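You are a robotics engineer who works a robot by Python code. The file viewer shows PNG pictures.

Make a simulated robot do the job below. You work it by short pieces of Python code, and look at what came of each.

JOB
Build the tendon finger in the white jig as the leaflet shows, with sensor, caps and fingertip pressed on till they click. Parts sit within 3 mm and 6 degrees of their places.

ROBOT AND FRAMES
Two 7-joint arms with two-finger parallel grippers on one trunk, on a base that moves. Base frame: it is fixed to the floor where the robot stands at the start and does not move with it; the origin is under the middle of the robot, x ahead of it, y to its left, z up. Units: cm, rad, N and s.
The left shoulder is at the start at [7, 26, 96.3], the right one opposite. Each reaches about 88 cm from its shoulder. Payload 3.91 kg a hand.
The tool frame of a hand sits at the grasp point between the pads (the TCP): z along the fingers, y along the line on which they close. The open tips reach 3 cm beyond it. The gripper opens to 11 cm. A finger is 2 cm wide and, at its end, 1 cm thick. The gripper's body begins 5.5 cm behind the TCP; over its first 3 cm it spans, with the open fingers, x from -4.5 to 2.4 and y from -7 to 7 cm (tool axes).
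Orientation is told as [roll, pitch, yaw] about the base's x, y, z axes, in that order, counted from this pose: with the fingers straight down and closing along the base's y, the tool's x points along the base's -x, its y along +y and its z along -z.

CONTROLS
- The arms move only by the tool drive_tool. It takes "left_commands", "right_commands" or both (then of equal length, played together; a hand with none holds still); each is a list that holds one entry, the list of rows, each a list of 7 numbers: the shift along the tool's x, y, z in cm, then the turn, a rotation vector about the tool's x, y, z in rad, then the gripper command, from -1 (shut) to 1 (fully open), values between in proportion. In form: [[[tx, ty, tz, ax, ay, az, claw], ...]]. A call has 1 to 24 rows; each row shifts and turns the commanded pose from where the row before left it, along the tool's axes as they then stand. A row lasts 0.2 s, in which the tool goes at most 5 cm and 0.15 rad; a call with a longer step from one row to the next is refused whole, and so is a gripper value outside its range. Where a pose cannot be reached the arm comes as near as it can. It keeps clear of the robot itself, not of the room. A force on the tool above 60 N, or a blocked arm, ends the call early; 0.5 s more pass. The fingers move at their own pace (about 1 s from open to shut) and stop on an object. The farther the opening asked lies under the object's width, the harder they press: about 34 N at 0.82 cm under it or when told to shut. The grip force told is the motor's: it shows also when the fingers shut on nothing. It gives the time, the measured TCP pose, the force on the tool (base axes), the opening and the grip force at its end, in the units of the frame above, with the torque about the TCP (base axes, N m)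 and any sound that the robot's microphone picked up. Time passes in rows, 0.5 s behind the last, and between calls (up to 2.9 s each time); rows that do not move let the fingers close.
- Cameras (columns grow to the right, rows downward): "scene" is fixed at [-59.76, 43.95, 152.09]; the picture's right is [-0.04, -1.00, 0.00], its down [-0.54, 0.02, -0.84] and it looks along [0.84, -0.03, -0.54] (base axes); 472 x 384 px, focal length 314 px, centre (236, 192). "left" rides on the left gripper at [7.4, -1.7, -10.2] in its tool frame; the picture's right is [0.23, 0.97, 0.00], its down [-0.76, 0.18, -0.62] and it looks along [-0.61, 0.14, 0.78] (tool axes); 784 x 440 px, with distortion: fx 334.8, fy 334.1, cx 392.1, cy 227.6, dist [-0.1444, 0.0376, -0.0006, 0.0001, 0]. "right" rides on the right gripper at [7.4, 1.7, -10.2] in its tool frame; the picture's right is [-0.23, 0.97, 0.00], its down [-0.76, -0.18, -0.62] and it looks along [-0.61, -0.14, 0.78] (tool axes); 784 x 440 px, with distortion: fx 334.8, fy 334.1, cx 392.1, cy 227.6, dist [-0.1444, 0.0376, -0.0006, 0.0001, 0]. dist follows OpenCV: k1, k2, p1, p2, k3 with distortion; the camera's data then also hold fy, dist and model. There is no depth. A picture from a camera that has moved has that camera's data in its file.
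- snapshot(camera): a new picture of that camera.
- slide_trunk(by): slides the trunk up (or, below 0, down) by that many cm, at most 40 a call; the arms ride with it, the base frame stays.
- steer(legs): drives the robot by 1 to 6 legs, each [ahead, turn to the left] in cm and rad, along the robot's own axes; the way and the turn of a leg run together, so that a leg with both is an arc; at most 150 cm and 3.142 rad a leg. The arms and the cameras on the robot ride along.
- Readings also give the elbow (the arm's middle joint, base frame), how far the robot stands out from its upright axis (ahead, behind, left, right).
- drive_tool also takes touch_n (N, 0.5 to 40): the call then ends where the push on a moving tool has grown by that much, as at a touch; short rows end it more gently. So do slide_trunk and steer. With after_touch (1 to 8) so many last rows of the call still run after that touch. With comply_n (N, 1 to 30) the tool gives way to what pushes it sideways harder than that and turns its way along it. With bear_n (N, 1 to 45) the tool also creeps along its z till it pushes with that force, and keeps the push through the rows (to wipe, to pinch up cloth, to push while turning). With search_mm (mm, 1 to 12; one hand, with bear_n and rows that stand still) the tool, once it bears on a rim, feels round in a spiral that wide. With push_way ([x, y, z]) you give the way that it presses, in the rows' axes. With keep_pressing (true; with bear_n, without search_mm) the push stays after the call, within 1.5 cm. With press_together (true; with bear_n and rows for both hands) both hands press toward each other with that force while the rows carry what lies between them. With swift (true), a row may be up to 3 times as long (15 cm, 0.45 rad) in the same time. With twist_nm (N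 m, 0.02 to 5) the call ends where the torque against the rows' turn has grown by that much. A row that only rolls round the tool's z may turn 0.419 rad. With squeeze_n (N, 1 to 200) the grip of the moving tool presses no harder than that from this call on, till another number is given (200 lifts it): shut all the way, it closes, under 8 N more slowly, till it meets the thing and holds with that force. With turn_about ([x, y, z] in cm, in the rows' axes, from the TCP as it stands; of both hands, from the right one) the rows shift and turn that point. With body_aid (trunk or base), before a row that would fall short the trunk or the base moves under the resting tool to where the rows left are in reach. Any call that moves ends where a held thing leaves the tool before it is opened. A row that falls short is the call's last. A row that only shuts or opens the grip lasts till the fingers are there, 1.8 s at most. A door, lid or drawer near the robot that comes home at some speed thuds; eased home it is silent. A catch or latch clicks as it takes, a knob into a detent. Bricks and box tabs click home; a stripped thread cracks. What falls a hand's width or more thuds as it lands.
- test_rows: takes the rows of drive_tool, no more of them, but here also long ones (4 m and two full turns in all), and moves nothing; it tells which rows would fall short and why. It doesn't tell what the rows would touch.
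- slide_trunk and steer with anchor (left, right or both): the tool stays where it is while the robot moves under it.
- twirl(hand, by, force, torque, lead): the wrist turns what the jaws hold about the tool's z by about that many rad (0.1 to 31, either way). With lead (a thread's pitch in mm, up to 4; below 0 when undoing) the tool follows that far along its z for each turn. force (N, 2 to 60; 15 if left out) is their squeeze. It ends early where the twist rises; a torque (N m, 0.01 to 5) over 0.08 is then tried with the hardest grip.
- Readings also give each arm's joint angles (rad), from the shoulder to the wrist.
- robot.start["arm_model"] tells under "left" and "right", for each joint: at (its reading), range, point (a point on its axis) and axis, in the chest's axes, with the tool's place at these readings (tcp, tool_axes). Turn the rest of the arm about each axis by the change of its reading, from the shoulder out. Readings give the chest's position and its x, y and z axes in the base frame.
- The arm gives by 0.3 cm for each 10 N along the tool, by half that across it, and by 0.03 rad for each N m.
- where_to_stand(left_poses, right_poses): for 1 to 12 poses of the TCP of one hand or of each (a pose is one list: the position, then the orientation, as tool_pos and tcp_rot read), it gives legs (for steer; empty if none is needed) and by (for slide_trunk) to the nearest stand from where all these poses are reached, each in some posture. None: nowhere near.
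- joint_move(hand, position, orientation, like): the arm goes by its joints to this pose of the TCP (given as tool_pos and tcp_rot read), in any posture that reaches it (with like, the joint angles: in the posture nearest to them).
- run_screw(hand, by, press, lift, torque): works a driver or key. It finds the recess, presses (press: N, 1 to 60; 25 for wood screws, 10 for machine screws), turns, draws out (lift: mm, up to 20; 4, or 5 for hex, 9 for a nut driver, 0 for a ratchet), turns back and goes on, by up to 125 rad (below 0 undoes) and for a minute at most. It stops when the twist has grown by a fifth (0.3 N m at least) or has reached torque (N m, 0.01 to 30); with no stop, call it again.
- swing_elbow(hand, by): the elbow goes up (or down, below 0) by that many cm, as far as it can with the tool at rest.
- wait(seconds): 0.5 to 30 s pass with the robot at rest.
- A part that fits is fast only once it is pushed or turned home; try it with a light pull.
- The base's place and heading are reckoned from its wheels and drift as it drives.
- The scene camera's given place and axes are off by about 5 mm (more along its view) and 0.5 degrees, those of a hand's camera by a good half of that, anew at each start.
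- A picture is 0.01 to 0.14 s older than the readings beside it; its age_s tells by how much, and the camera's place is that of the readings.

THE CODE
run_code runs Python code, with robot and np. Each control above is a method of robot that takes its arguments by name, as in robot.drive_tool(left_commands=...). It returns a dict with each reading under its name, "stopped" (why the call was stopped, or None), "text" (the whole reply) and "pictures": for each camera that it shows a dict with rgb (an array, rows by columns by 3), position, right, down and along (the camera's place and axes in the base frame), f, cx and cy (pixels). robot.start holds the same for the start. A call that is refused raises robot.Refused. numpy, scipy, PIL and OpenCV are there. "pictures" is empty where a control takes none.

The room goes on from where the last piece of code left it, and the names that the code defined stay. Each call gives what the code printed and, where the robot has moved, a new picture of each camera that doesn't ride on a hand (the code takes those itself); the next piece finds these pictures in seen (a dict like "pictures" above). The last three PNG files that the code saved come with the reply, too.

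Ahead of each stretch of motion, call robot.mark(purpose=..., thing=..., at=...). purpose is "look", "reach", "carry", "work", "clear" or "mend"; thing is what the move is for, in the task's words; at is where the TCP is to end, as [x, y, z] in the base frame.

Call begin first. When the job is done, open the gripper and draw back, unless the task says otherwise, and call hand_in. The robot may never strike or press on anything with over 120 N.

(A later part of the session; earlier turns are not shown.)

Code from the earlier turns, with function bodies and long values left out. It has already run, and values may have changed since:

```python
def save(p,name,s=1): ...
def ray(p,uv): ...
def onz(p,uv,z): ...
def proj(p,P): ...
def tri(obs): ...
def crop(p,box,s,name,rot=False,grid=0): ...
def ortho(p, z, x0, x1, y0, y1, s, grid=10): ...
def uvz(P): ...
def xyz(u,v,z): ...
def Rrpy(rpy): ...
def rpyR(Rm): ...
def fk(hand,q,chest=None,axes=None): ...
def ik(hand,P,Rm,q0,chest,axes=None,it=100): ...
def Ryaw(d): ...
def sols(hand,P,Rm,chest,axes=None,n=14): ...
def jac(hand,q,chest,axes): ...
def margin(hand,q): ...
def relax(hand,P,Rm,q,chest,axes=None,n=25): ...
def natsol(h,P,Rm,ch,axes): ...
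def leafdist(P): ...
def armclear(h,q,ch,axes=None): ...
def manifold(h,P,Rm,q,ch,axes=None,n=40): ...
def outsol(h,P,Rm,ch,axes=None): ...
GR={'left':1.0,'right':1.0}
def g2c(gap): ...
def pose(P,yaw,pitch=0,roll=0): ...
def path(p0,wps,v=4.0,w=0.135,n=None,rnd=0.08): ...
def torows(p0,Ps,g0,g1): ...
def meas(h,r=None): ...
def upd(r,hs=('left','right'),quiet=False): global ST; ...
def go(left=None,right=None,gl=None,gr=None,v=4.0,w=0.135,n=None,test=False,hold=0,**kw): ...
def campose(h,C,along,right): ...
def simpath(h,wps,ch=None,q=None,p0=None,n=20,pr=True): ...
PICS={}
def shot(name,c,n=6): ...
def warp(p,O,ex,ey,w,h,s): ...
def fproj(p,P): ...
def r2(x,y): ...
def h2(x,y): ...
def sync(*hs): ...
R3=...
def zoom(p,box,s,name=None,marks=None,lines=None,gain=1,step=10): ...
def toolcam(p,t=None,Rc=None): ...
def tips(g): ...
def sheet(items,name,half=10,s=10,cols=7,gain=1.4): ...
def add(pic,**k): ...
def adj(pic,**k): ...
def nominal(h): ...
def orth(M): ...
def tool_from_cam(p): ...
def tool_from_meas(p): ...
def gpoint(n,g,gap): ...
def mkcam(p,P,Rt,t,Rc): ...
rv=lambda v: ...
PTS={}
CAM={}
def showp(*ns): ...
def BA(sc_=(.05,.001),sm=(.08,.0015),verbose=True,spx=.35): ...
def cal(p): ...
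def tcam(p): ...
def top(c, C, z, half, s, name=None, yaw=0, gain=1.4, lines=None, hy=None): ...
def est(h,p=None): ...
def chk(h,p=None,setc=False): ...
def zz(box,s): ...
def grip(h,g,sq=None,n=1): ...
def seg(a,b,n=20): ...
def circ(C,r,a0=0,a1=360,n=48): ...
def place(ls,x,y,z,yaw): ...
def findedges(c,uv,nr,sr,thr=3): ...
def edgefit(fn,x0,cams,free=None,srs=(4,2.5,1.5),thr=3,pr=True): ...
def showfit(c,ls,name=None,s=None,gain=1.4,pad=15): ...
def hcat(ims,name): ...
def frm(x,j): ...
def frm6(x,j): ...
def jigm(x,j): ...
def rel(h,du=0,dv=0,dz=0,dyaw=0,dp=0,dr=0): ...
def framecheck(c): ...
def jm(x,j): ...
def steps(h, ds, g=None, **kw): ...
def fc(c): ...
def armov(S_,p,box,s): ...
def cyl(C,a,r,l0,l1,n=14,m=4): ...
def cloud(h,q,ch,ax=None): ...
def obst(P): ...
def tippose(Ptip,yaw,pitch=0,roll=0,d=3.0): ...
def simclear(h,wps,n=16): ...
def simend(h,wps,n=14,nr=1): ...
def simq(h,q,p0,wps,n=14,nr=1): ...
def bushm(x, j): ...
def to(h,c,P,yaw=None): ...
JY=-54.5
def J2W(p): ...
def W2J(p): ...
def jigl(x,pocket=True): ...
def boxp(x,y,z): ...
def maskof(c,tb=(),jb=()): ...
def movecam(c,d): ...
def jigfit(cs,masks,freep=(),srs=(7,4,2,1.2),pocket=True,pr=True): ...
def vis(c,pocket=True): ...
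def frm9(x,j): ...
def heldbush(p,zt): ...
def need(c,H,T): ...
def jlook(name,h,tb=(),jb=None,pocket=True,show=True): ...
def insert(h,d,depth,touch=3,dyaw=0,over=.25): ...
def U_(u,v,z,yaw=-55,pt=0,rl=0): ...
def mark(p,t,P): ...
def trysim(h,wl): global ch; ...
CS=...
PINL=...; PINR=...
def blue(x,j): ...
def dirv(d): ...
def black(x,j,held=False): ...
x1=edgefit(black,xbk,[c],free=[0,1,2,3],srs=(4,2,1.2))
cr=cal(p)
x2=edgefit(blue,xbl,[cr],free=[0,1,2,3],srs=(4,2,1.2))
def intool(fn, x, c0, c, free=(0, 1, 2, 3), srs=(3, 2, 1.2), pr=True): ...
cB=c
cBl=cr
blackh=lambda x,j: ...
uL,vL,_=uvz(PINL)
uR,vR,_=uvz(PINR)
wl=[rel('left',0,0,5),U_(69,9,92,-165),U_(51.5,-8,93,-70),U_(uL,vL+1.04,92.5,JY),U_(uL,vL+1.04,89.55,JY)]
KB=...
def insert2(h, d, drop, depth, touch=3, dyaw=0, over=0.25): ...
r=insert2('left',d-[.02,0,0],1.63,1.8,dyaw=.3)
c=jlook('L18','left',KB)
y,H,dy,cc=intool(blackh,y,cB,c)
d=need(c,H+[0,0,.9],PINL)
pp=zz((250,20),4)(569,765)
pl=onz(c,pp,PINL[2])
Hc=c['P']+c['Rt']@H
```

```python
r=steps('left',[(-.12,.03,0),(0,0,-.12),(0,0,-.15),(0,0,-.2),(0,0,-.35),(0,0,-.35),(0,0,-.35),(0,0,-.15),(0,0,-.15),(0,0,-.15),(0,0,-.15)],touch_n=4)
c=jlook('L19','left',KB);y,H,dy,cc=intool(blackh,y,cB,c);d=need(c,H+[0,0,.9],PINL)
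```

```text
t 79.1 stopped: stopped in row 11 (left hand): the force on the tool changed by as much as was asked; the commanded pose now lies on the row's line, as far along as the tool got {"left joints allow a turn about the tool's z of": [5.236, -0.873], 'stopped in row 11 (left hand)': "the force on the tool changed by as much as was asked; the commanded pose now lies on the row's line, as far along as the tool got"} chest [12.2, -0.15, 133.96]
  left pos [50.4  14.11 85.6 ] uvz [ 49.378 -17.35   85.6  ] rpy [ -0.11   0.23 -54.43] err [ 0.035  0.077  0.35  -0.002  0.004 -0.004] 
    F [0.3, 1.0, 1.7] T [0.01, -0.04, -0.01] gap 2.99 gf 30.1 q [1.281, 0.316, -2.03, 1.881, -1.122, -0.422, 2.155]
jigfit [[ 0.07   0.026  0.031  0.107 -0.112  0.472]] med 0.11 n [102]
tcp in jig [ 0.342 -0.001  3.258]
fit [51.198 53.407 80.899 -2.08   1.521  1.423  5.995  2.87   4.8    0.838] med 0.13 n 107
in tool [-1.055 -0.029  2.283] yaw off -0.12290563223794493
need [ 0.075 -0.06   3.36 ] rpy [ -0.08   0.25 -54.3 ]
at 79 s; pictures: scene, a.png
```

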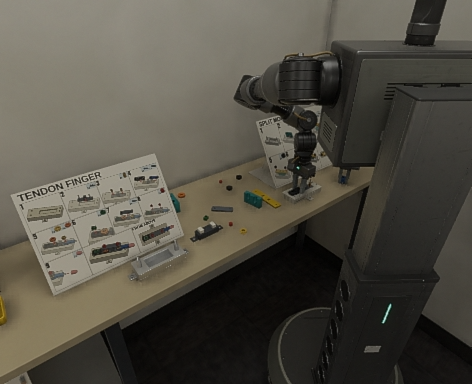

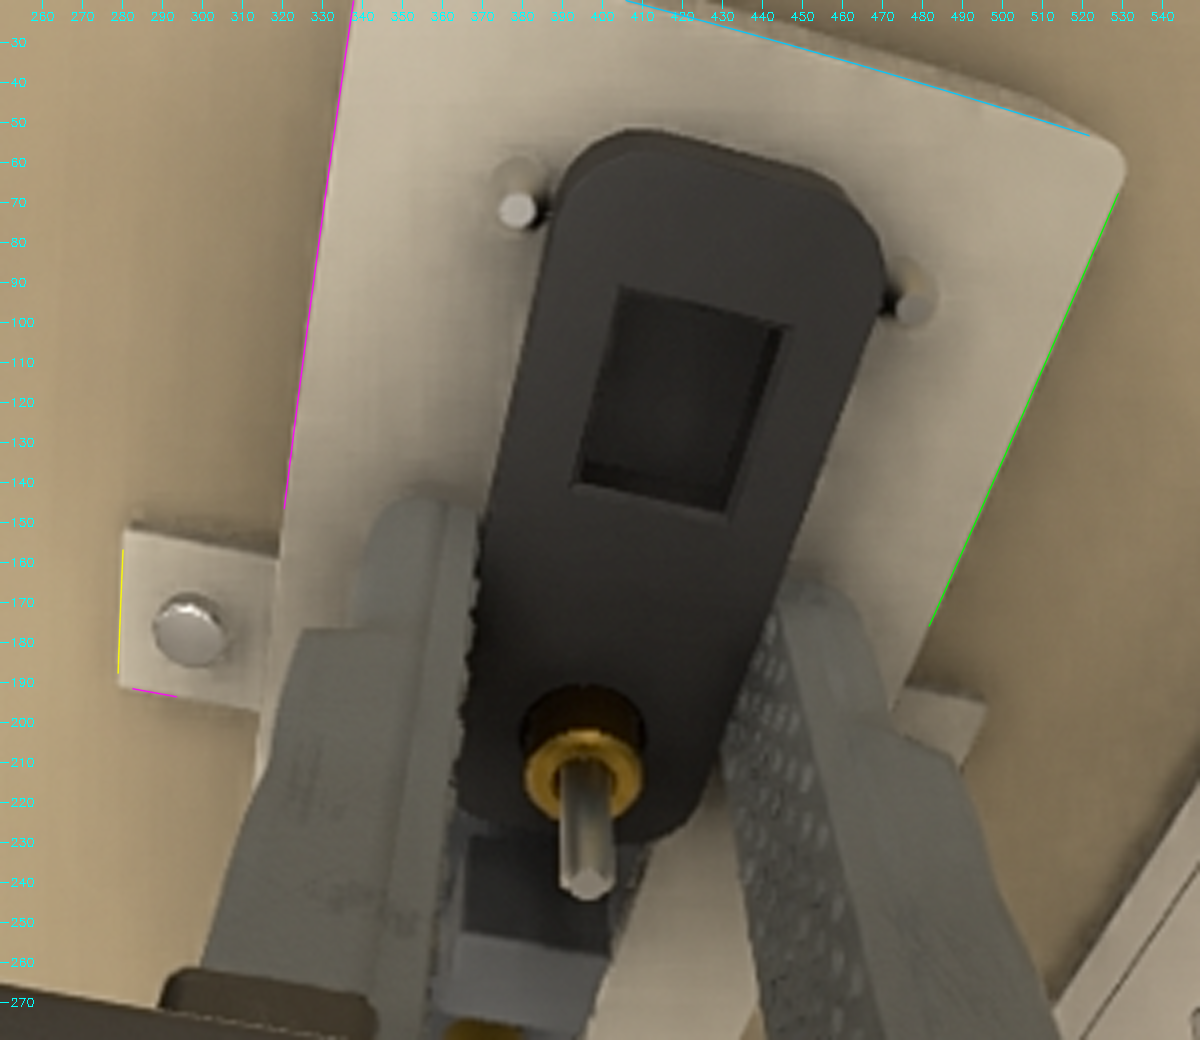

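```python
pl=W2J(onz(c,zz((250,20),4)(589,884),PINL[2]));print('left pin',pl)
mark('clear','black link',rel('left',0,0,6))
grip('left',g2c(4.7))
uo,vo,_=uvz(PTS['oh'])
wl=[rel('left',0,0,6),U_(52,-7,93),U_(uo-2,vo-4,92),U_(uo,vo,87.5)]
wr=[rel('right',0,0,5),U_(46,-39,91.5,-170),U_(uR,vR-5.5,92.3,JY-3),U_(uR,vR-4.55,89.55,JY)]
if trysim('left',wl) and trysim('right',wr):
    mark('carry','blue link onto the right bush',xyz(uR,vR-4.55,85.6))
    go(left=wl,right=wr)
    LB=[boxp((-1.4,5.9),(-1.35,1.35),(2.2,3.3))];JB=[boxp((1.1,7.8),(-.9,.9),(0,3.5)),boxp((-4.7,2.9),(-1.6,1.6),(0,1))]
    c=jlook('R13','right',LB,pocket=False)
    blueh=lambda x,j:[l for i,l in enumerate(blue(x,j)) if i in(0,5,6)]+place([seg((2.3,-x[7],0),(3.3,-x[7],0),10),seg((x[6],-.7,0),(x[6],-.35,0),8)],*x[:4])
    y,H,dy,cc=intool(blueh,x2,cBl,c);showfit(cc,blueh(y,0)+[circ(y[:3],.68)],'b.png',gain=1.4,pad=30)
    d=need(c,H+[0,0,.9],PINR)
    p=shot('L20','left');chk('left',p);zoom(p,(300,60,500,220),5,'c.png')
```

```text
left pin [1.395 0.034 3.43 ]
t 79.9 stopped: None {'left_mean force': [-0.23, 0.26, 0.29], 'right_mean force': [-0.14, -0.07, 0.11], "left joints allow a turn about the tool's z of": [5.236, -0.873]} chest [12.21, -0.15, 133.97]
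  left pos [50.5  14.24 85.54] uvz [ 49.535 -17.301  85.54 ] rpy [ -0.06   0.23 -54.32] err [ 0.159  0.114 -0.017 -0.001  0.004 -0.002] 
    F [0.8, 0.5, 0.2] T [0.02, 0.02, 0.0] gap 4.68 gf 0.1 q [1.281, 0.318, -2.03, 1.876, -1.122, -0.421, 2.152]
[ 1.21  1.25 -1.86  1.31 -0.93  0.04  0.7 ] (0.0, array([ 6.9,  6.7, 16.3,  6.8]), 0.11)
16 rows; every row is in reach
[ 1.43 -0.21 -2.08  1.36 -1.07 -0.03 -2.17] (0.0, array([54.8,  8. , 63.5, 33.8]), 0.12)
22 rows; right hand would fall short: row 21, 22 (row 21: the arm would meet the other arm; short by 1.5 cm and 0.105 rad; the last pose is in reach with the trunk moved by 5.0 cm; with body_aid the robot looks for a place from which the rows are in reach)
at 80 s; pictures: scene
```

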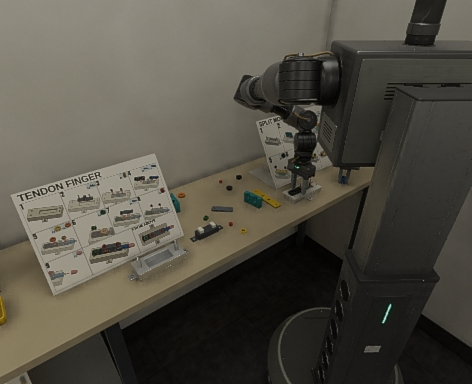

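```python
t=go(left=wl,right=wr,test=True)
if 'every row' in t['text']:
    mark('carry','blue link onto the right bush',xyz(uR,vR-4.55,85.6))
    go(left=wl,right=wr)
    LB=[boxp((-1.4,5.9),(-1.35,1.35),(2.2,3.3))];JB=[boxp((1.1,7.8),(-.9,.9),(0,3.5)),boxp((-4.7,2.9),(-1.6,1.6),(0,1))]
    c=jlook('R13','right',LB,pocket=False)
    blueh=lambda x,j:[l for i,l in enumerate(blue(x,j)) if i in(0,5,6)]+place([seg((2.3,-x[7],0),(3.3,-x[7],0),10),seg((x[6],-.7,0),(x[6],-.35,0),8)],*x[:4])
    y,H,dy,cc=intool(blueh,x2,cBl,c);showfit(cc,blueh(y,0)+[circ(y[:3],.68)],'b.png',gain=1.4,pad=30)
    d=need(c,H+[0,0,.9],PINR)
    p=shot('L20','left');chk('left',p);zoom(p,(300,60,500,220),5,'c.png')
```

```text
22 rows; every row is in reach
t 85.0 stopped: None {"left joints allow a turn about the tool's z of": [3.84, -2.269], "right joints allow a turn about the tool's z of": [5.411, -1.047]} chest [12.24, -0.1, 134.18]
  left pos [51.81 62.98 87.47] uvz [78.564 21.873 87.47 ] rpy [  0.06   0.   -54.77] err [ 0.197 -0.089 -0.03   0.001  0.     0.004] 
    F [-0.2, 0.9, 0.0] T [0.02, 0.01, -0.01] gap 4.68 gf 0.0 q [1.374, 1.225, -2.126, 1.333, -0.831, 0.093, 0.78]
  right pos [57.07  4.58 89.58] uvz [ 49.376 -28.982  89.58 ] rpy [ -0.29  -0.23 -54.14] err [-0.06  -0.053  0.03  -0.005 -0.004  0.006] 
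    F [-0.2, -0.8, -0.2] T [-0.02, -0.02, -0.02] gap 1.68 gf 29.7 q [1.459, -0.223, -2.136, 1.372, -1.025, -0.003, -2.143]
jigfit [[-0.03   0.045 -0.017  0.12  -0.026 -1.376]] med 0.12 n [77]
tcp in jig [11.929 -0.039  7.208]
fit [ 64.587  -9.785  80.907 158.151   1.282   2.176   4.965   0.876] med 0.24 n 88
in tool [4.534 0.023 2.257] yaw off -0.7006913876228964
need [ 0.038 -0.035 -0.602] rpy [ -0.29  -0.24 -54.18]
est left [51.753 63.005 87.517] [78.532 21.927 87.517] [  0.    -0.03 -54.77] minus cmd [ 0.139 -0.063  0.017] [ 0.   -0.03  0.23]
at 85 s; pictures: scene, a.png, b.png, c.png
```

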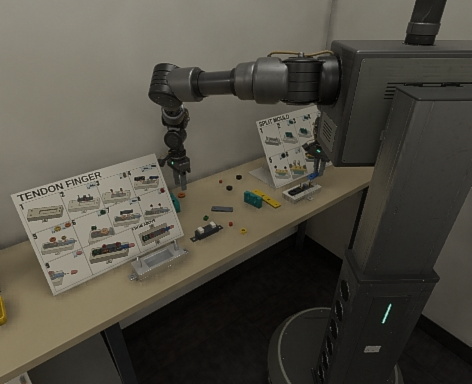

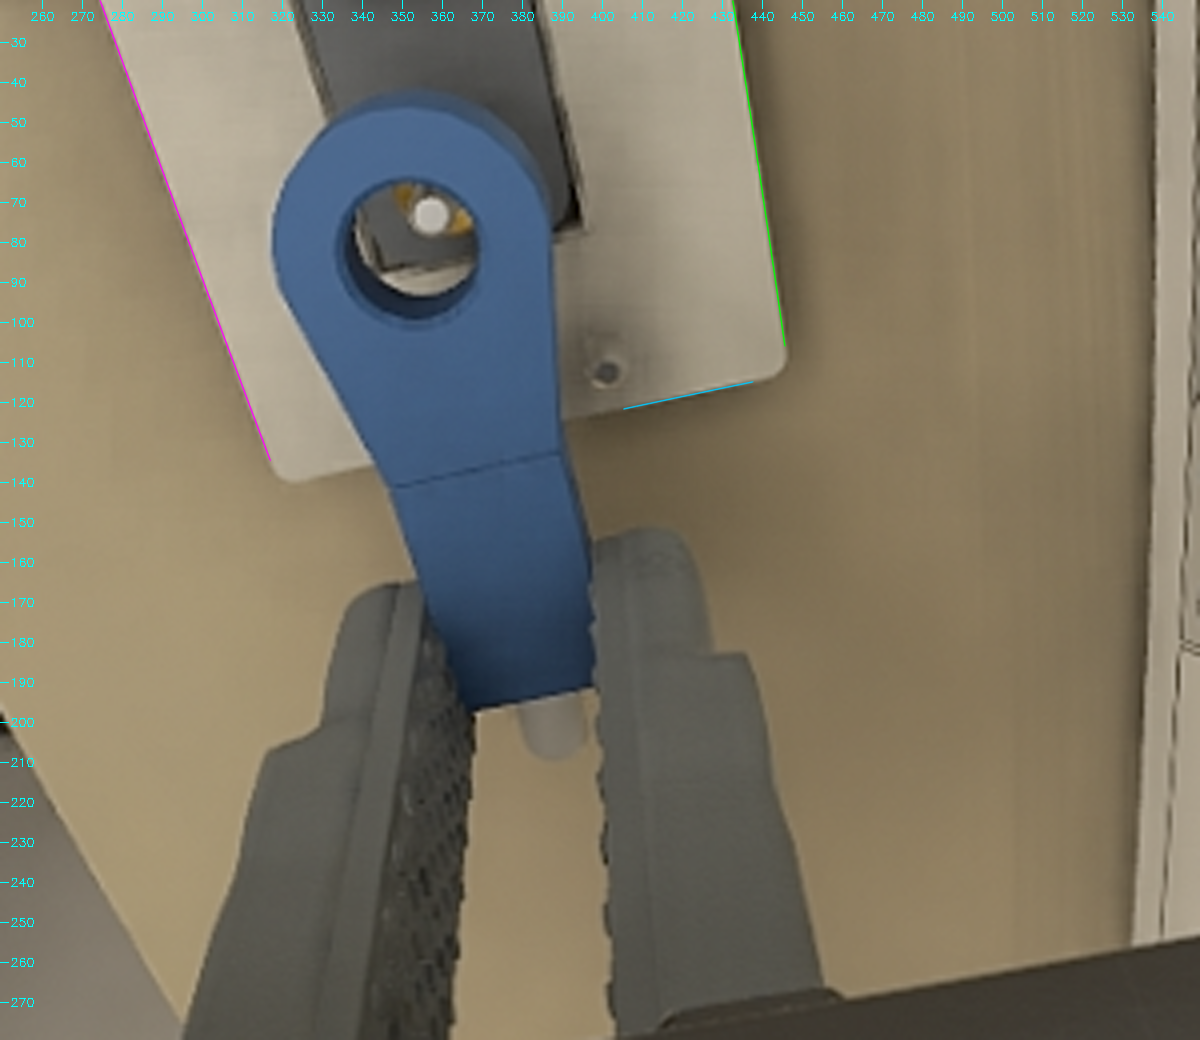

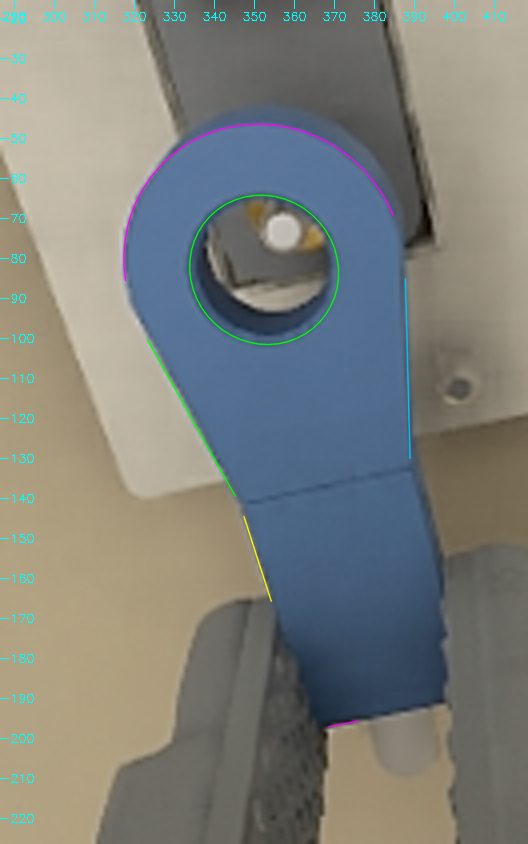

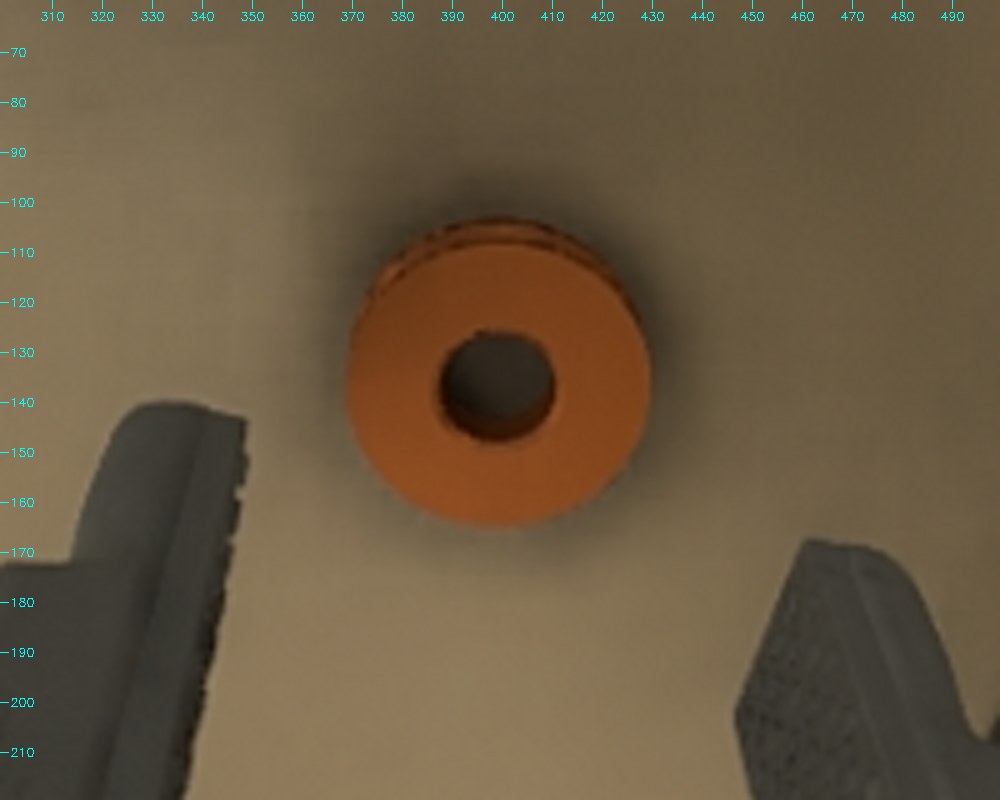

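```python
def pinfit(c,P,r=.175,srs=(3,2,1.2)):
    x=edgefit(lambda x,j:[circ(x,r,n=24)],P,[c],free=[0,1],srs=srs);print('pin',W2J(x));return x
PINR=pinfit(c,onz(c,zz((250,20),4)(430,215),PINR[2]),srs=(1.5,1))
d=need(c,H+[0,0,.9],PINR)
go(right=[rel('right',d[0],d[1],d[2]-1.63+.3)],v=.8)
c=jlook('R14','right',LB,pocket=False)
P_=pinfit(c,PINR);d=need(c,H+[0,0,.9],P_)
Hc=c['P']+c['Rt']@H
showfit(c,[circ(Hc,.68),circ(Hc-[0,0,.85],.6),circ(np.r_[P_[:2],84.1],.55),circ(P_,.175)],'b.png',gain=1.3,s=14);
```

```text
fit [54.518  8.391 85.76 ] med 0.11 n 24
pin [ 7.417 -0.003  3.43 ]
need [ 0.055 -0.009 -0.602] rpy [ -0.29  -0.24 -54.18]
t 86.1 stopped: None {"right joints allow a turn about the tool's z of": [5.411, -1.047]} chest [12.35, -0.04, 133.87]
  right pos [57.18  4.68 87.59] uvz [ 49.523 -28.963  87.59 ] rpy [ -0.34  -0.11 -54.2 ] err [ 0.001  0.024 -0.028 -0.006 -0.002  0.005] 
    F [0.5, 0.4, 0.9] T [0.0, -0.03, -0.02] gap 1.68 gf 29.8 q [1.395, -0.218, -2.108, 1.309, -1.052, -0.042, -2.204]
jigfit [[ 0.047 -0.059  0.05   0.052 -0.078 -0.976]] med 0.13 n [81]
tcp in jig [11.99   0.039  5.266]
fit [54.521  8.39  85.76 ] med 0.09 n 24
pin [ 7.42  -0.001  3.43 ]
need [-0.027  0.042  1.33 ] rpy [ -0.3   -0.11 -54.25]
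at 86 s; pictures: scene, a.png, b.png
```

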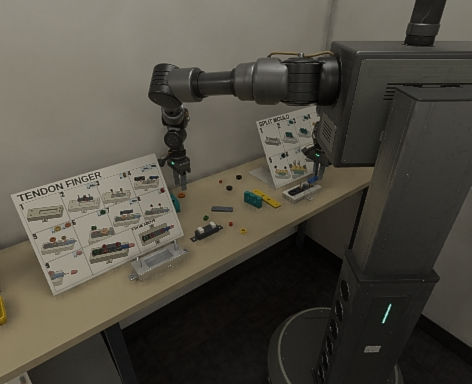

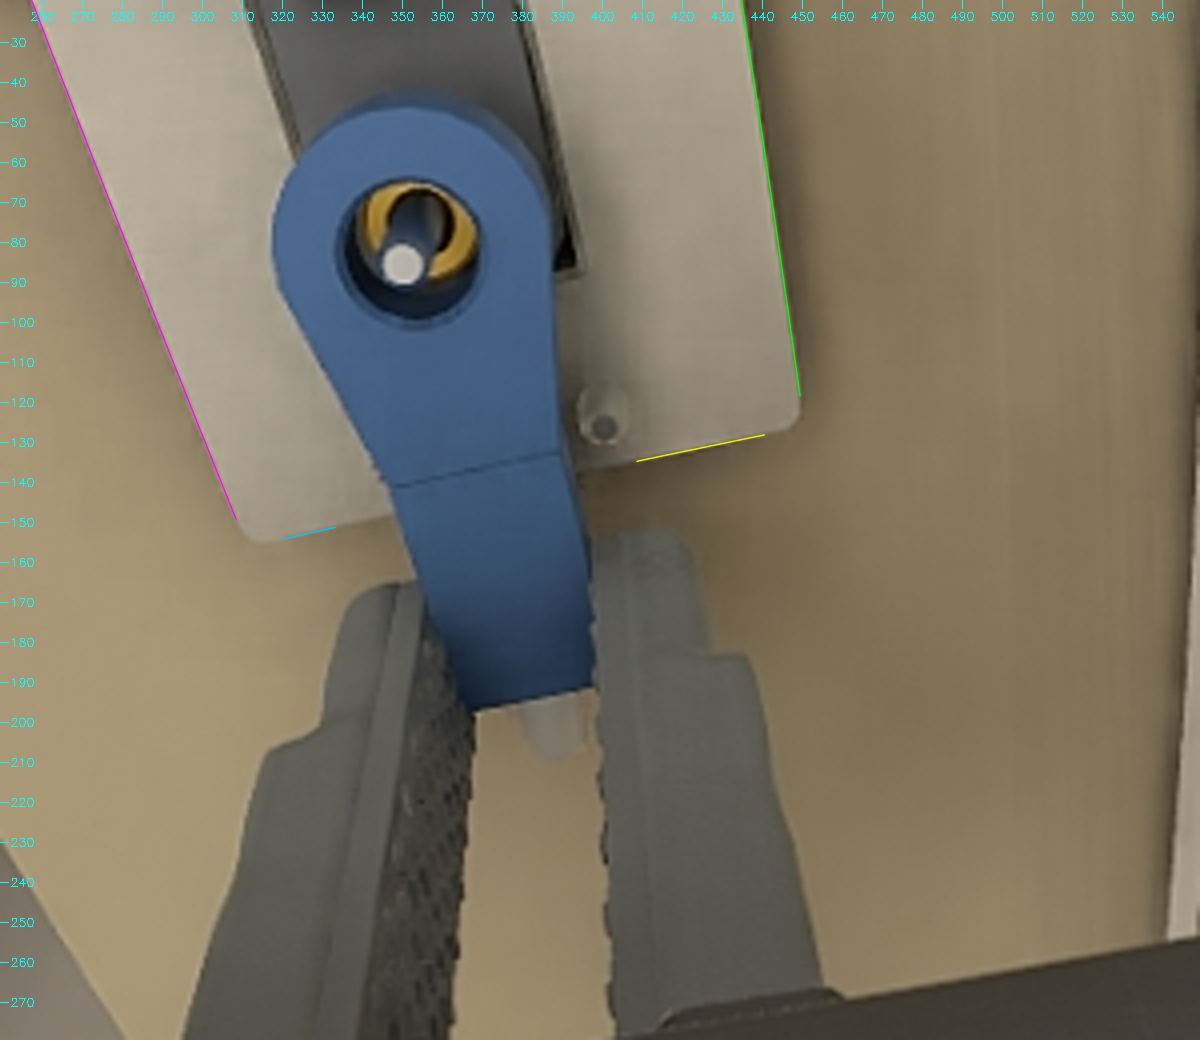

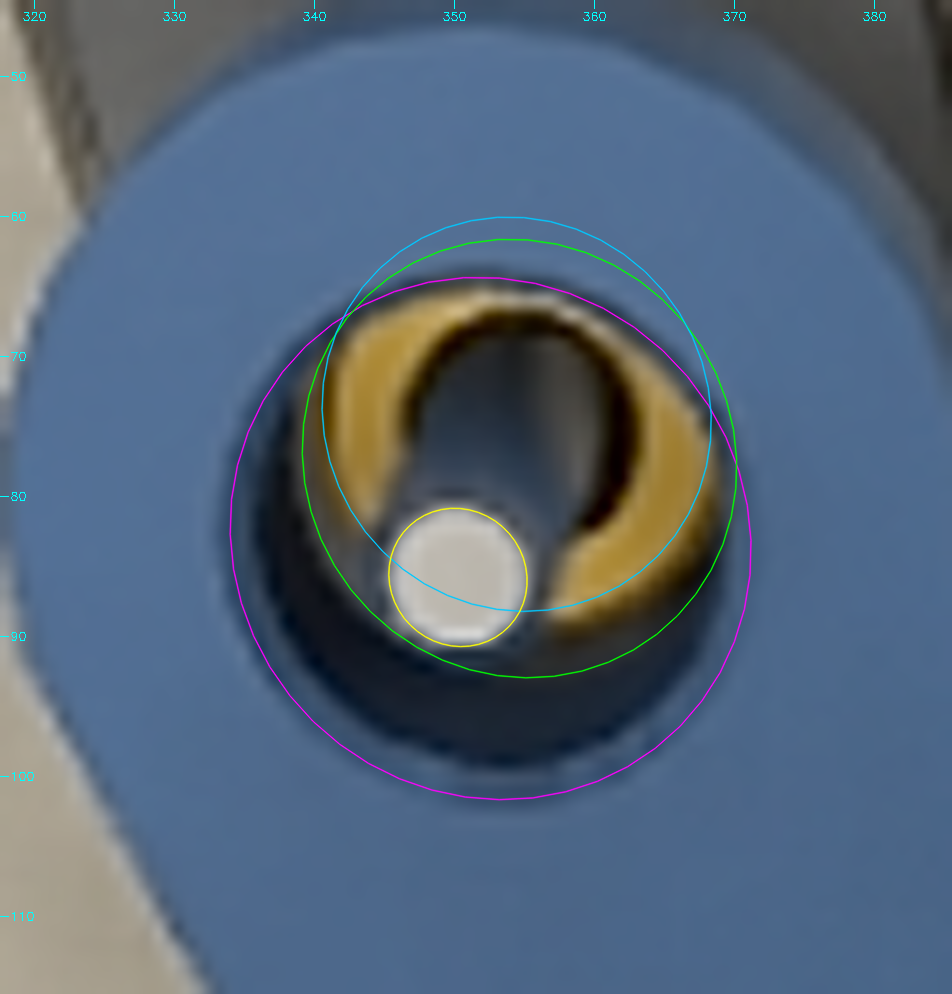

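```python
r=steps('right',[(-.01,.015,-.15),(0,0,-.15),(0,0,-.15),(0,0,-.25),(0,0,-.3),(0,0,-.3),(0,0,-.3),(0,0,-.25),(0,0,-.15),(0,0,-.12),(0,0,-.12),(0,0,-.12)],touch_n=2.5)
c=jlook('R15','right',LB,pocket=False);y,H,dy,cc=intool(blueh,y,cBl,c)
P_=pinfit(c,PINR);d=need(c,H+[0,0,.9],P_)
```

```text
t 88.9 stopped: stopped in row 12 (right hand): the force on the tool changed by as much as was asked; the commanded pose now lies on the row's line, as far along as the tool got {"right joints allow a turn about the tool's z of": [5.585, -1.047], 'stopped in row 12 (right hand)': "the force on the tool changed by as much as was asked; the commanded pose now lies on the row's line, as far along as the tool got"} chest [12.36, -0.02, 133.86]
  right pos [57.26  4.8  85.73] uvz [ 49.658 -28.911  85.73 ] rpy [ -0.34  -0.23 -53.97] err [ 0.097  0.137  0.472 -0.006 -0.004  0.009] 
    F [-0.1, 0.7, 0.8] T [0.01, 0.02, 0.01] gap 1.68 gf 29.7 q [1.326, -0.211, -2.073, 1.244, -1.079, -0.087, -2.274]
jigfit [[-0.077  0.002 -0.054  0.103 -0.08  -1.755]] med 0.11 n [76]
tcp in jig [12.024  0.019  3.324]
fit [ 64.59   -9.778  80.91  158.384   1.282   2.176   4.965   0.876] med 0.14 n 88
in tool [4.535 0.015 2.254] yaw off -0.46806813662428226
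fit [54.509  8.388 85.76 ] med 0.09 n 24
pin [ 7.414 -0.012  3.43 ]
need [-0.003  0.088  3.278] rpy [ -0.29  -0.23 -54.14]
at 89 s; pictures: scene, a.png
```

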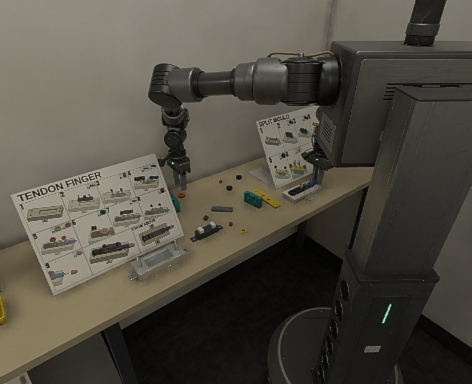

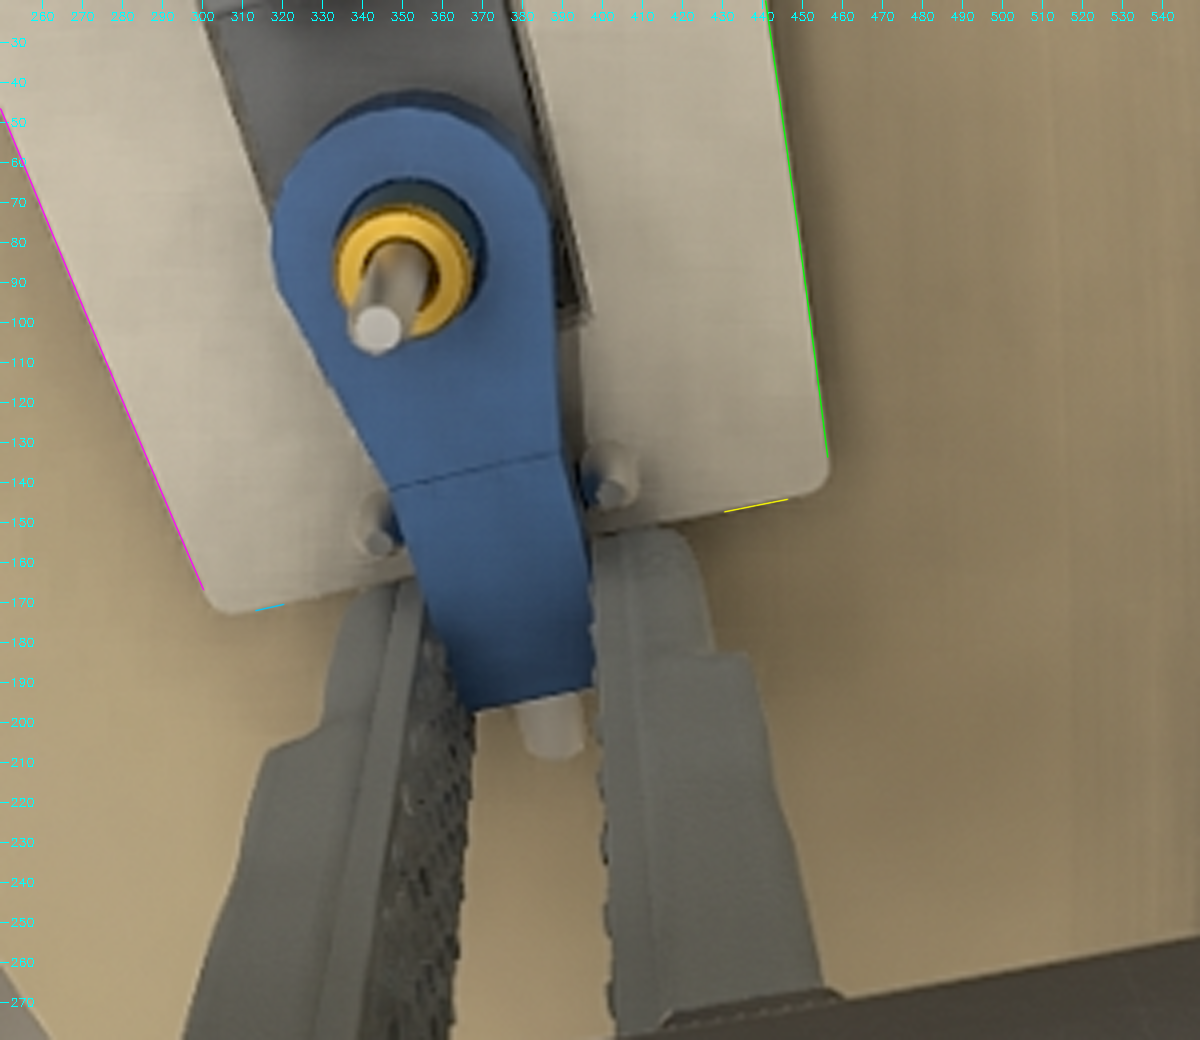

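```python
PINR=P_.copy();cR15=c
c20=cal(PICS['L20'])
def pul(x,j):
    cp=CS[j]['position'];a=np.degrees(np.arctan2(cp[1]-x[1],cp[0]-x[0]))
    return [circ(x[:3],x[4],a+130,a+230,36),circ(x[:3]-[0,0,x[5]],x[4],a-55,a+55,36)]+([] if HELD else [circ(x[:3],x[4],a+90,a+130,14),circ(x[:3],x[4],a+230,a+270,14)])
HELD=False;CS=[c20]
xo=edgefit(pul,np.r_[onz(c20,(399,136.3),80.8),0,1.66,.8],CS,free=[0,1,4,5],srs=(2,1.2));a_=showfit(c20,pul(xo,0)+[circ(xo[:3],.68)],s=8)
FT,e=tri([(CAM['R3'],h2(1019,52)),(CAM['R2'],(363.6,222))]);print('tip top',FT,uvz(FT),e)
hcat([a_,zoom(R3,(475,0,530,50),12)],'a.png')
def ptpose(Pw,pt,yaw,pitch,roll=0):
    p=pose(Pw,yaw,pitch,roll);p[:3]-=Rrpy(p[3:])@np.array(pt,float);return p
gp=ptpose([FT[0],FT[1],80.3],(-1,0,3),-150,45);hv=gp.copy();hv[:3]+=-3.5*Rrpy(gp[3:])[:,2]+[0,0,2.5]
wr=[rel('right',0,0,4),U_(47,-38,91,-80,8),hv]
print(uvz(gp[:3]),uvz(hv[:3]));trysim('right',wr);trysim('right',wr+[gp])
```

```text
fit [51.708 63.053 80.8    0.     1.593  0.851] med 0.10 n 99
tip top [ 83.533 -14.655  82.091] [ 60.02  -59.917  82.091] [0.067, 0.067]
[ 58.611 -59.794  83.128] [ 56.146 -59.578  88.103]
[ 0.97  0.52 -1.45  1.27 -0.36 -0.38 -1.81] (0.0, array([54.8,  2.7, 63.5, 32.1]), 0.06)
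16 rows; every row is in reach
[ 0.94  0.37 -1.48  0.97 -0.28 -0.24 -1.88] (0.0, array([54.8,  1.7, 63.6, 29.6]), 0.12)
18 rows; every row is in reach
at 89 s; pictures: scene, a.png
```

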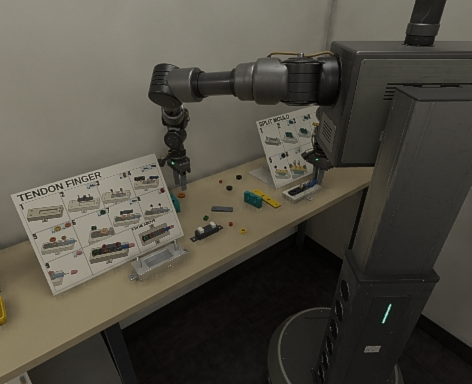

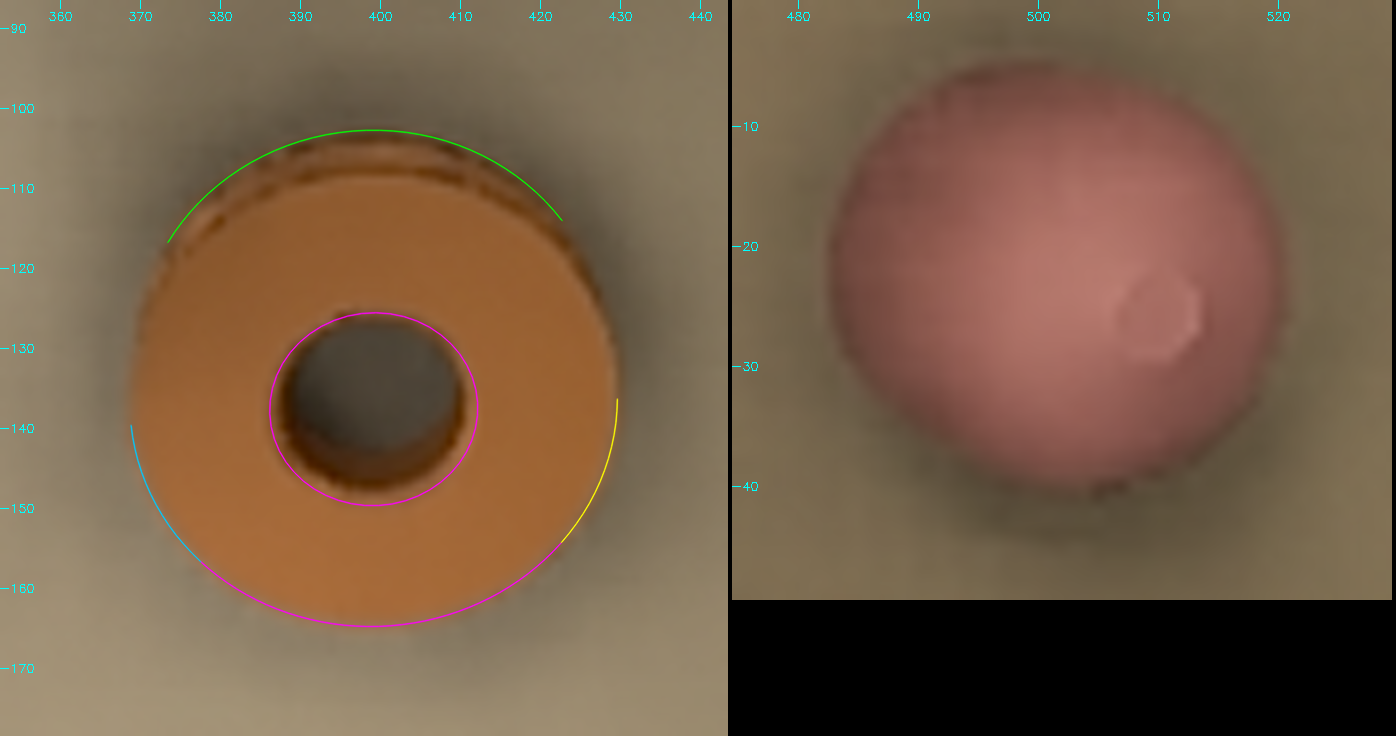

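```python
mark('clear','blue link',rel('right',0,0,4))
grip('right',g2c(3.0))
p=shot('R16','right')
wl=[to('left',c20,[xo[0],xo[1],83.25])]
mark('reach','orange pulley (left hand) and fingertip (right hand)',[xo[0],xo[1],83.25])
go(left=wl,right=wr)
p=shot('L21','left');chk('left',p);cO=cal(p);CS=[cO]
x3=edgefit(pul,xo,CS,free=[0,1,2],srs=(4,2,1.2));print(cO['Rt'].T@(x3[:3]-cO['P']))
p=shot('R17','right');chk('right',p)
hcat([showfit(cO,pul(x3,0),s=5,pad=40),zoom(PICS['R16'],(290,20,470,240),4)],'a.png');save(p,'b.png',2)
```

```text
t 89.7 stopped: None {'left_mean force': [0.16, 0.24, -0.34], 'right_mean force': [-0.19, 0.06, 0.52], "right joints allow a turn about the tool's z of": [5.585, -1.047]} chest [12.34, -0.04, 133.87]
  right pos [57.27  4.75 85.7 ] uvz [ 49.637 -28.958  85.7  ] rpy [ -0.06  -0.17 -54.14] err [-0.018  0.099 -0.008 -0.001 -0.003  0.006] 
    F [0.1, 0.0, -0.6] T [-0.02, 0.0, 0.02] gap 2.98 gf 0.0 q [1.325, -0.211, -2.073, 1.244, -1.077, -0.089, -2.272]
t 93.4 stopped: None {"left joints allow a turn about the tool's z of": [3.84, -2.443], "right joints allow a turn about the tool's z of": [5.236, -1.92]} chest [12.34, -0.05, 133.87]
  left pos [51.79 62.99 83.34] uvz [78.553 21.893 83.34 ] rpy [  0.06   0.   -54.66] err [ 0.221 -0.126  0.107  0.001  0.     0.006] 
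    F [0.4, -0.2, -0.3] T [-0.02, -0.04, -0.02] gap 4.68 gf 0.1 q [1.248, 1.157, -2.117, 1.236, -0.726, 0.124, 0.787]
  right pos [ 80.34 -16.51  88.03] uvz [ 56.341 -59.605  88.03 ] rpy [   0.23   44.75 -149.26] err [ 0.175  0.09  -0.073  0.004 -0.004  0.013] 
    F [0.6, 0.0, -1.0] T [0.02, 0.01, 0.0] gap 2.98 gf 0.2 q [1.044, 0.506, -1.595, 1.253, -0.312, -0.34, -1.721]
est left [51.761 62.935 83.344] [78.498 21.864 83.344] [  0.02   0.   -54.73] minus cmd [ 0.192 -0.181  0.111] [0.02 0.   0.27]
fit [51.732 63.011 80.751  0.     1.593  0.851] med 0.10 n 99
[0.079 0.02  2.593]
est right [ 80.403 -16.474  88.028] [ 56.413 -59.612  88.028] [   0.21   44.78 -149.3 ] minus cmd [ 0.239  0.126 -0.076] [ 0.21 -0.22  0.7 ]
at 93 s; pictures: scene, a.png, b.png
```

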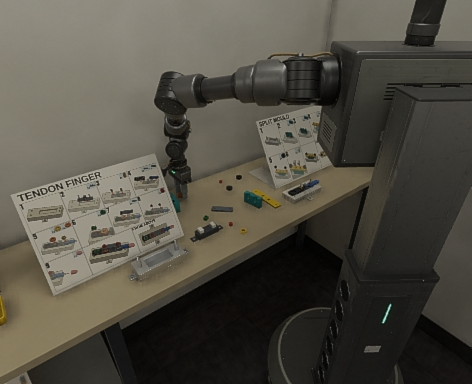

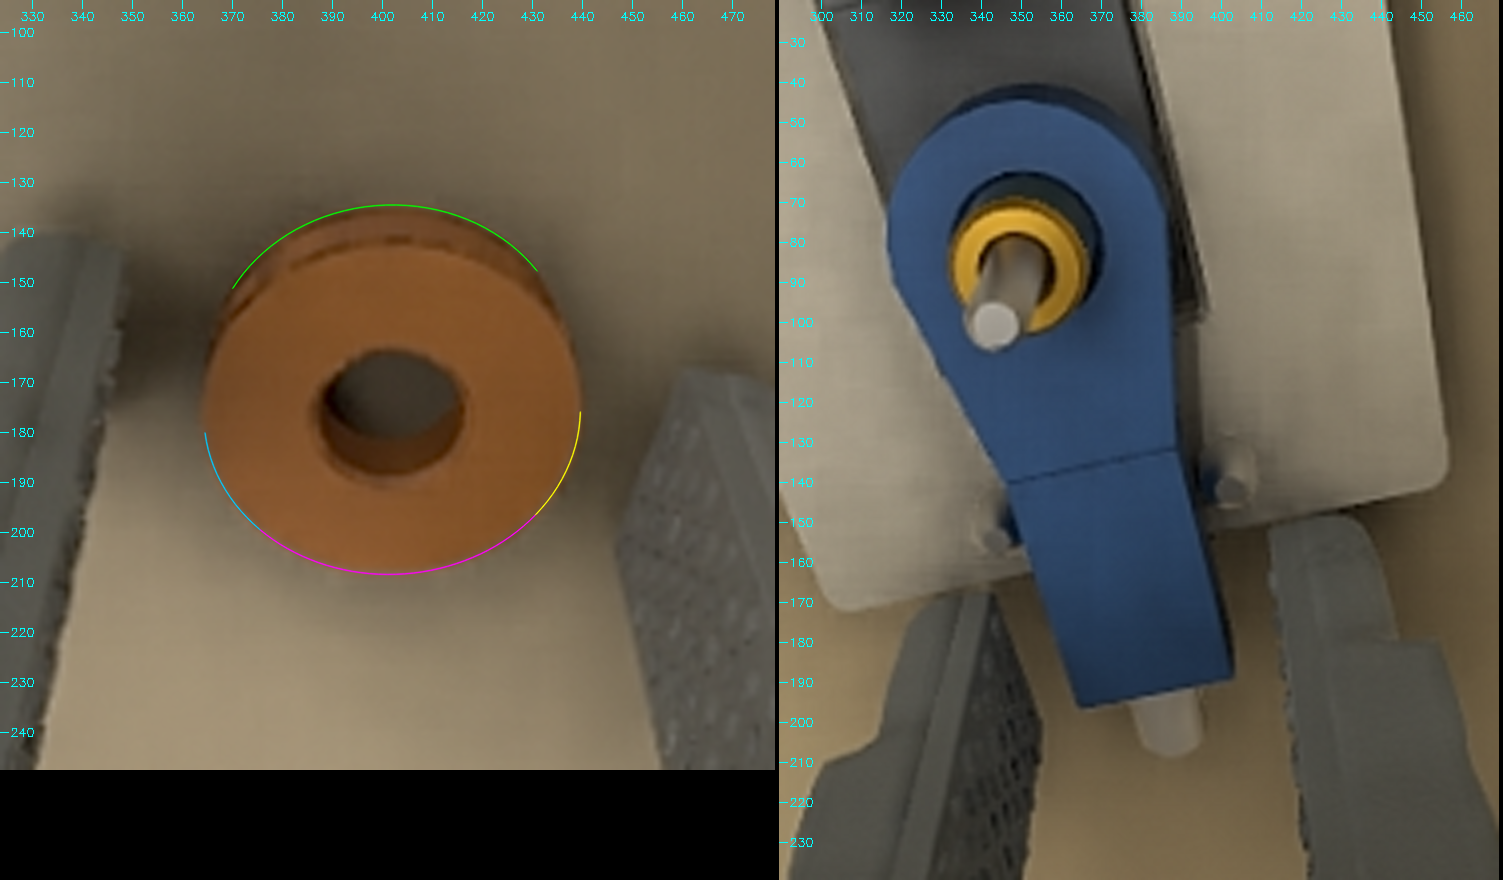

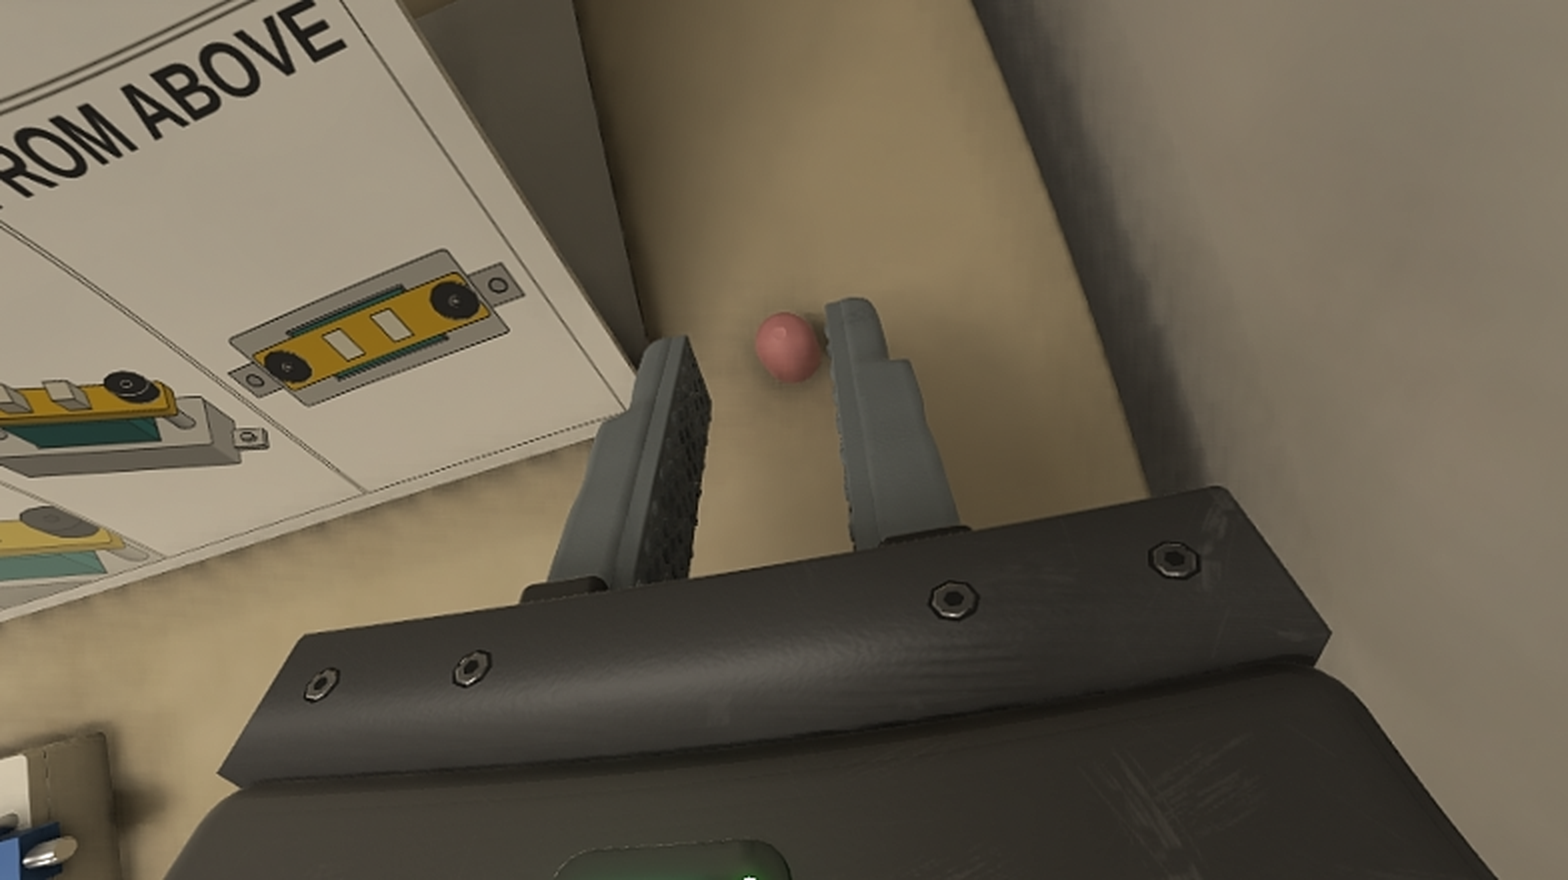

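```python
r=steps('left',[(0,0,-.24),(0,0,0)],g=[GR['left'],-1],squeeze_n=20)
PINL=J2W((1.41,0.015,3.43));uL,vL,_=uvz(PINL)
wl=[rel('left',0,0,6),U_(74,15,92),U_(51.5,-8,93),U_(uL,vL,92.5,JY),U_(uL,vL-.05,89.5,JY)]
if 3.0<r['left_finger_gap']<3.4 and trysim('left',wl):
    mark('carry','orange pulley onto the left bush',xyz(uL,vL,86.4))
    go(left=wl)
    PB=[boxp((-1.7,1.8),(-1.7,1.7),(2.3,3.3))];JB=JB[:2]+[boxp((6,13.5),(-1.3,1.3),(0,1))]
    c=jlook('L22','left',PB,pocket=False)
    HELD=True;CS=[cO]
    y,H,dy,cc=intool(pul,x3+[0,0,.24,0,0,0],cO,c,free=(0,1,2));showfit(cc,pul(y,0)+[circ(y[:3],.68)],'b.png',gain=1.4,pad=30)
    d=need(c,H+[0,0,.8],PINL)
```

```text
t 94.9 stopped: None {"left joints allow a turn about the tool's z of": [3.84, -2.443]} chest [12.35, -0.06, 133.87]
  left pos [51.9  63.09 83.1 ] uvz [78.701 21.912 83.1  ] rpy [  0.06   0.   -54.77] err [ 0.331 -0.026  0.107  0.001  0.     0.004] 
    F [1.1, 0.6, -0.8] T [0.02, -0.02, 0.01] gap 3.09 gf 19.6 q [1.243, 1.152, -2.117, 1.225, -0.723, 0.129, 0.785]
[ 1.44  0.26 -2.12  1.97 -1.07 -0.33  2.27] (0.0, array([ 6.8,  8. , 14.9,  6.9]), 0.13)
17 rows; every row is in reach
t 98.7 stopped: None {"left joints allow a turn about the tool's z of": [5.411, -0.698]} chest [12.35, -0.08, 133.91]
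  left pos [51.33 13.17 89.45] uvz [ 49.601 -18.653  89.45 ] rpy [  0.11   0.17 -54.2 ] err [ 0.257 -0.081 -0.05   0.002  0.003  0.005] 
    F [0.3, 0.1, -1.1] T [0.0, 0.02, -0.02] gap 3.09 gf 18.8 q [1.353, 0.302, -1.979, 1.937, -1.199, -0.36, 2.234]
jigfit [[ 0.088  0.079  0.014  0.153 -0.106  0.285]] med 0.09 n [113]
tcp in jig [1.77  0.262 7.14 ]
fit [51.701 63.019 80.99   0.     1.593  0.851] med 0.14 n 72
in tool [ 0.103 -0.001  2.354] yaw off 54.72545757062423
need [-0.25   0.244 -0.557] rpy [  0.06   0.19 -54.25]
at 99 s; pictures: scene, a.png, b.png
```

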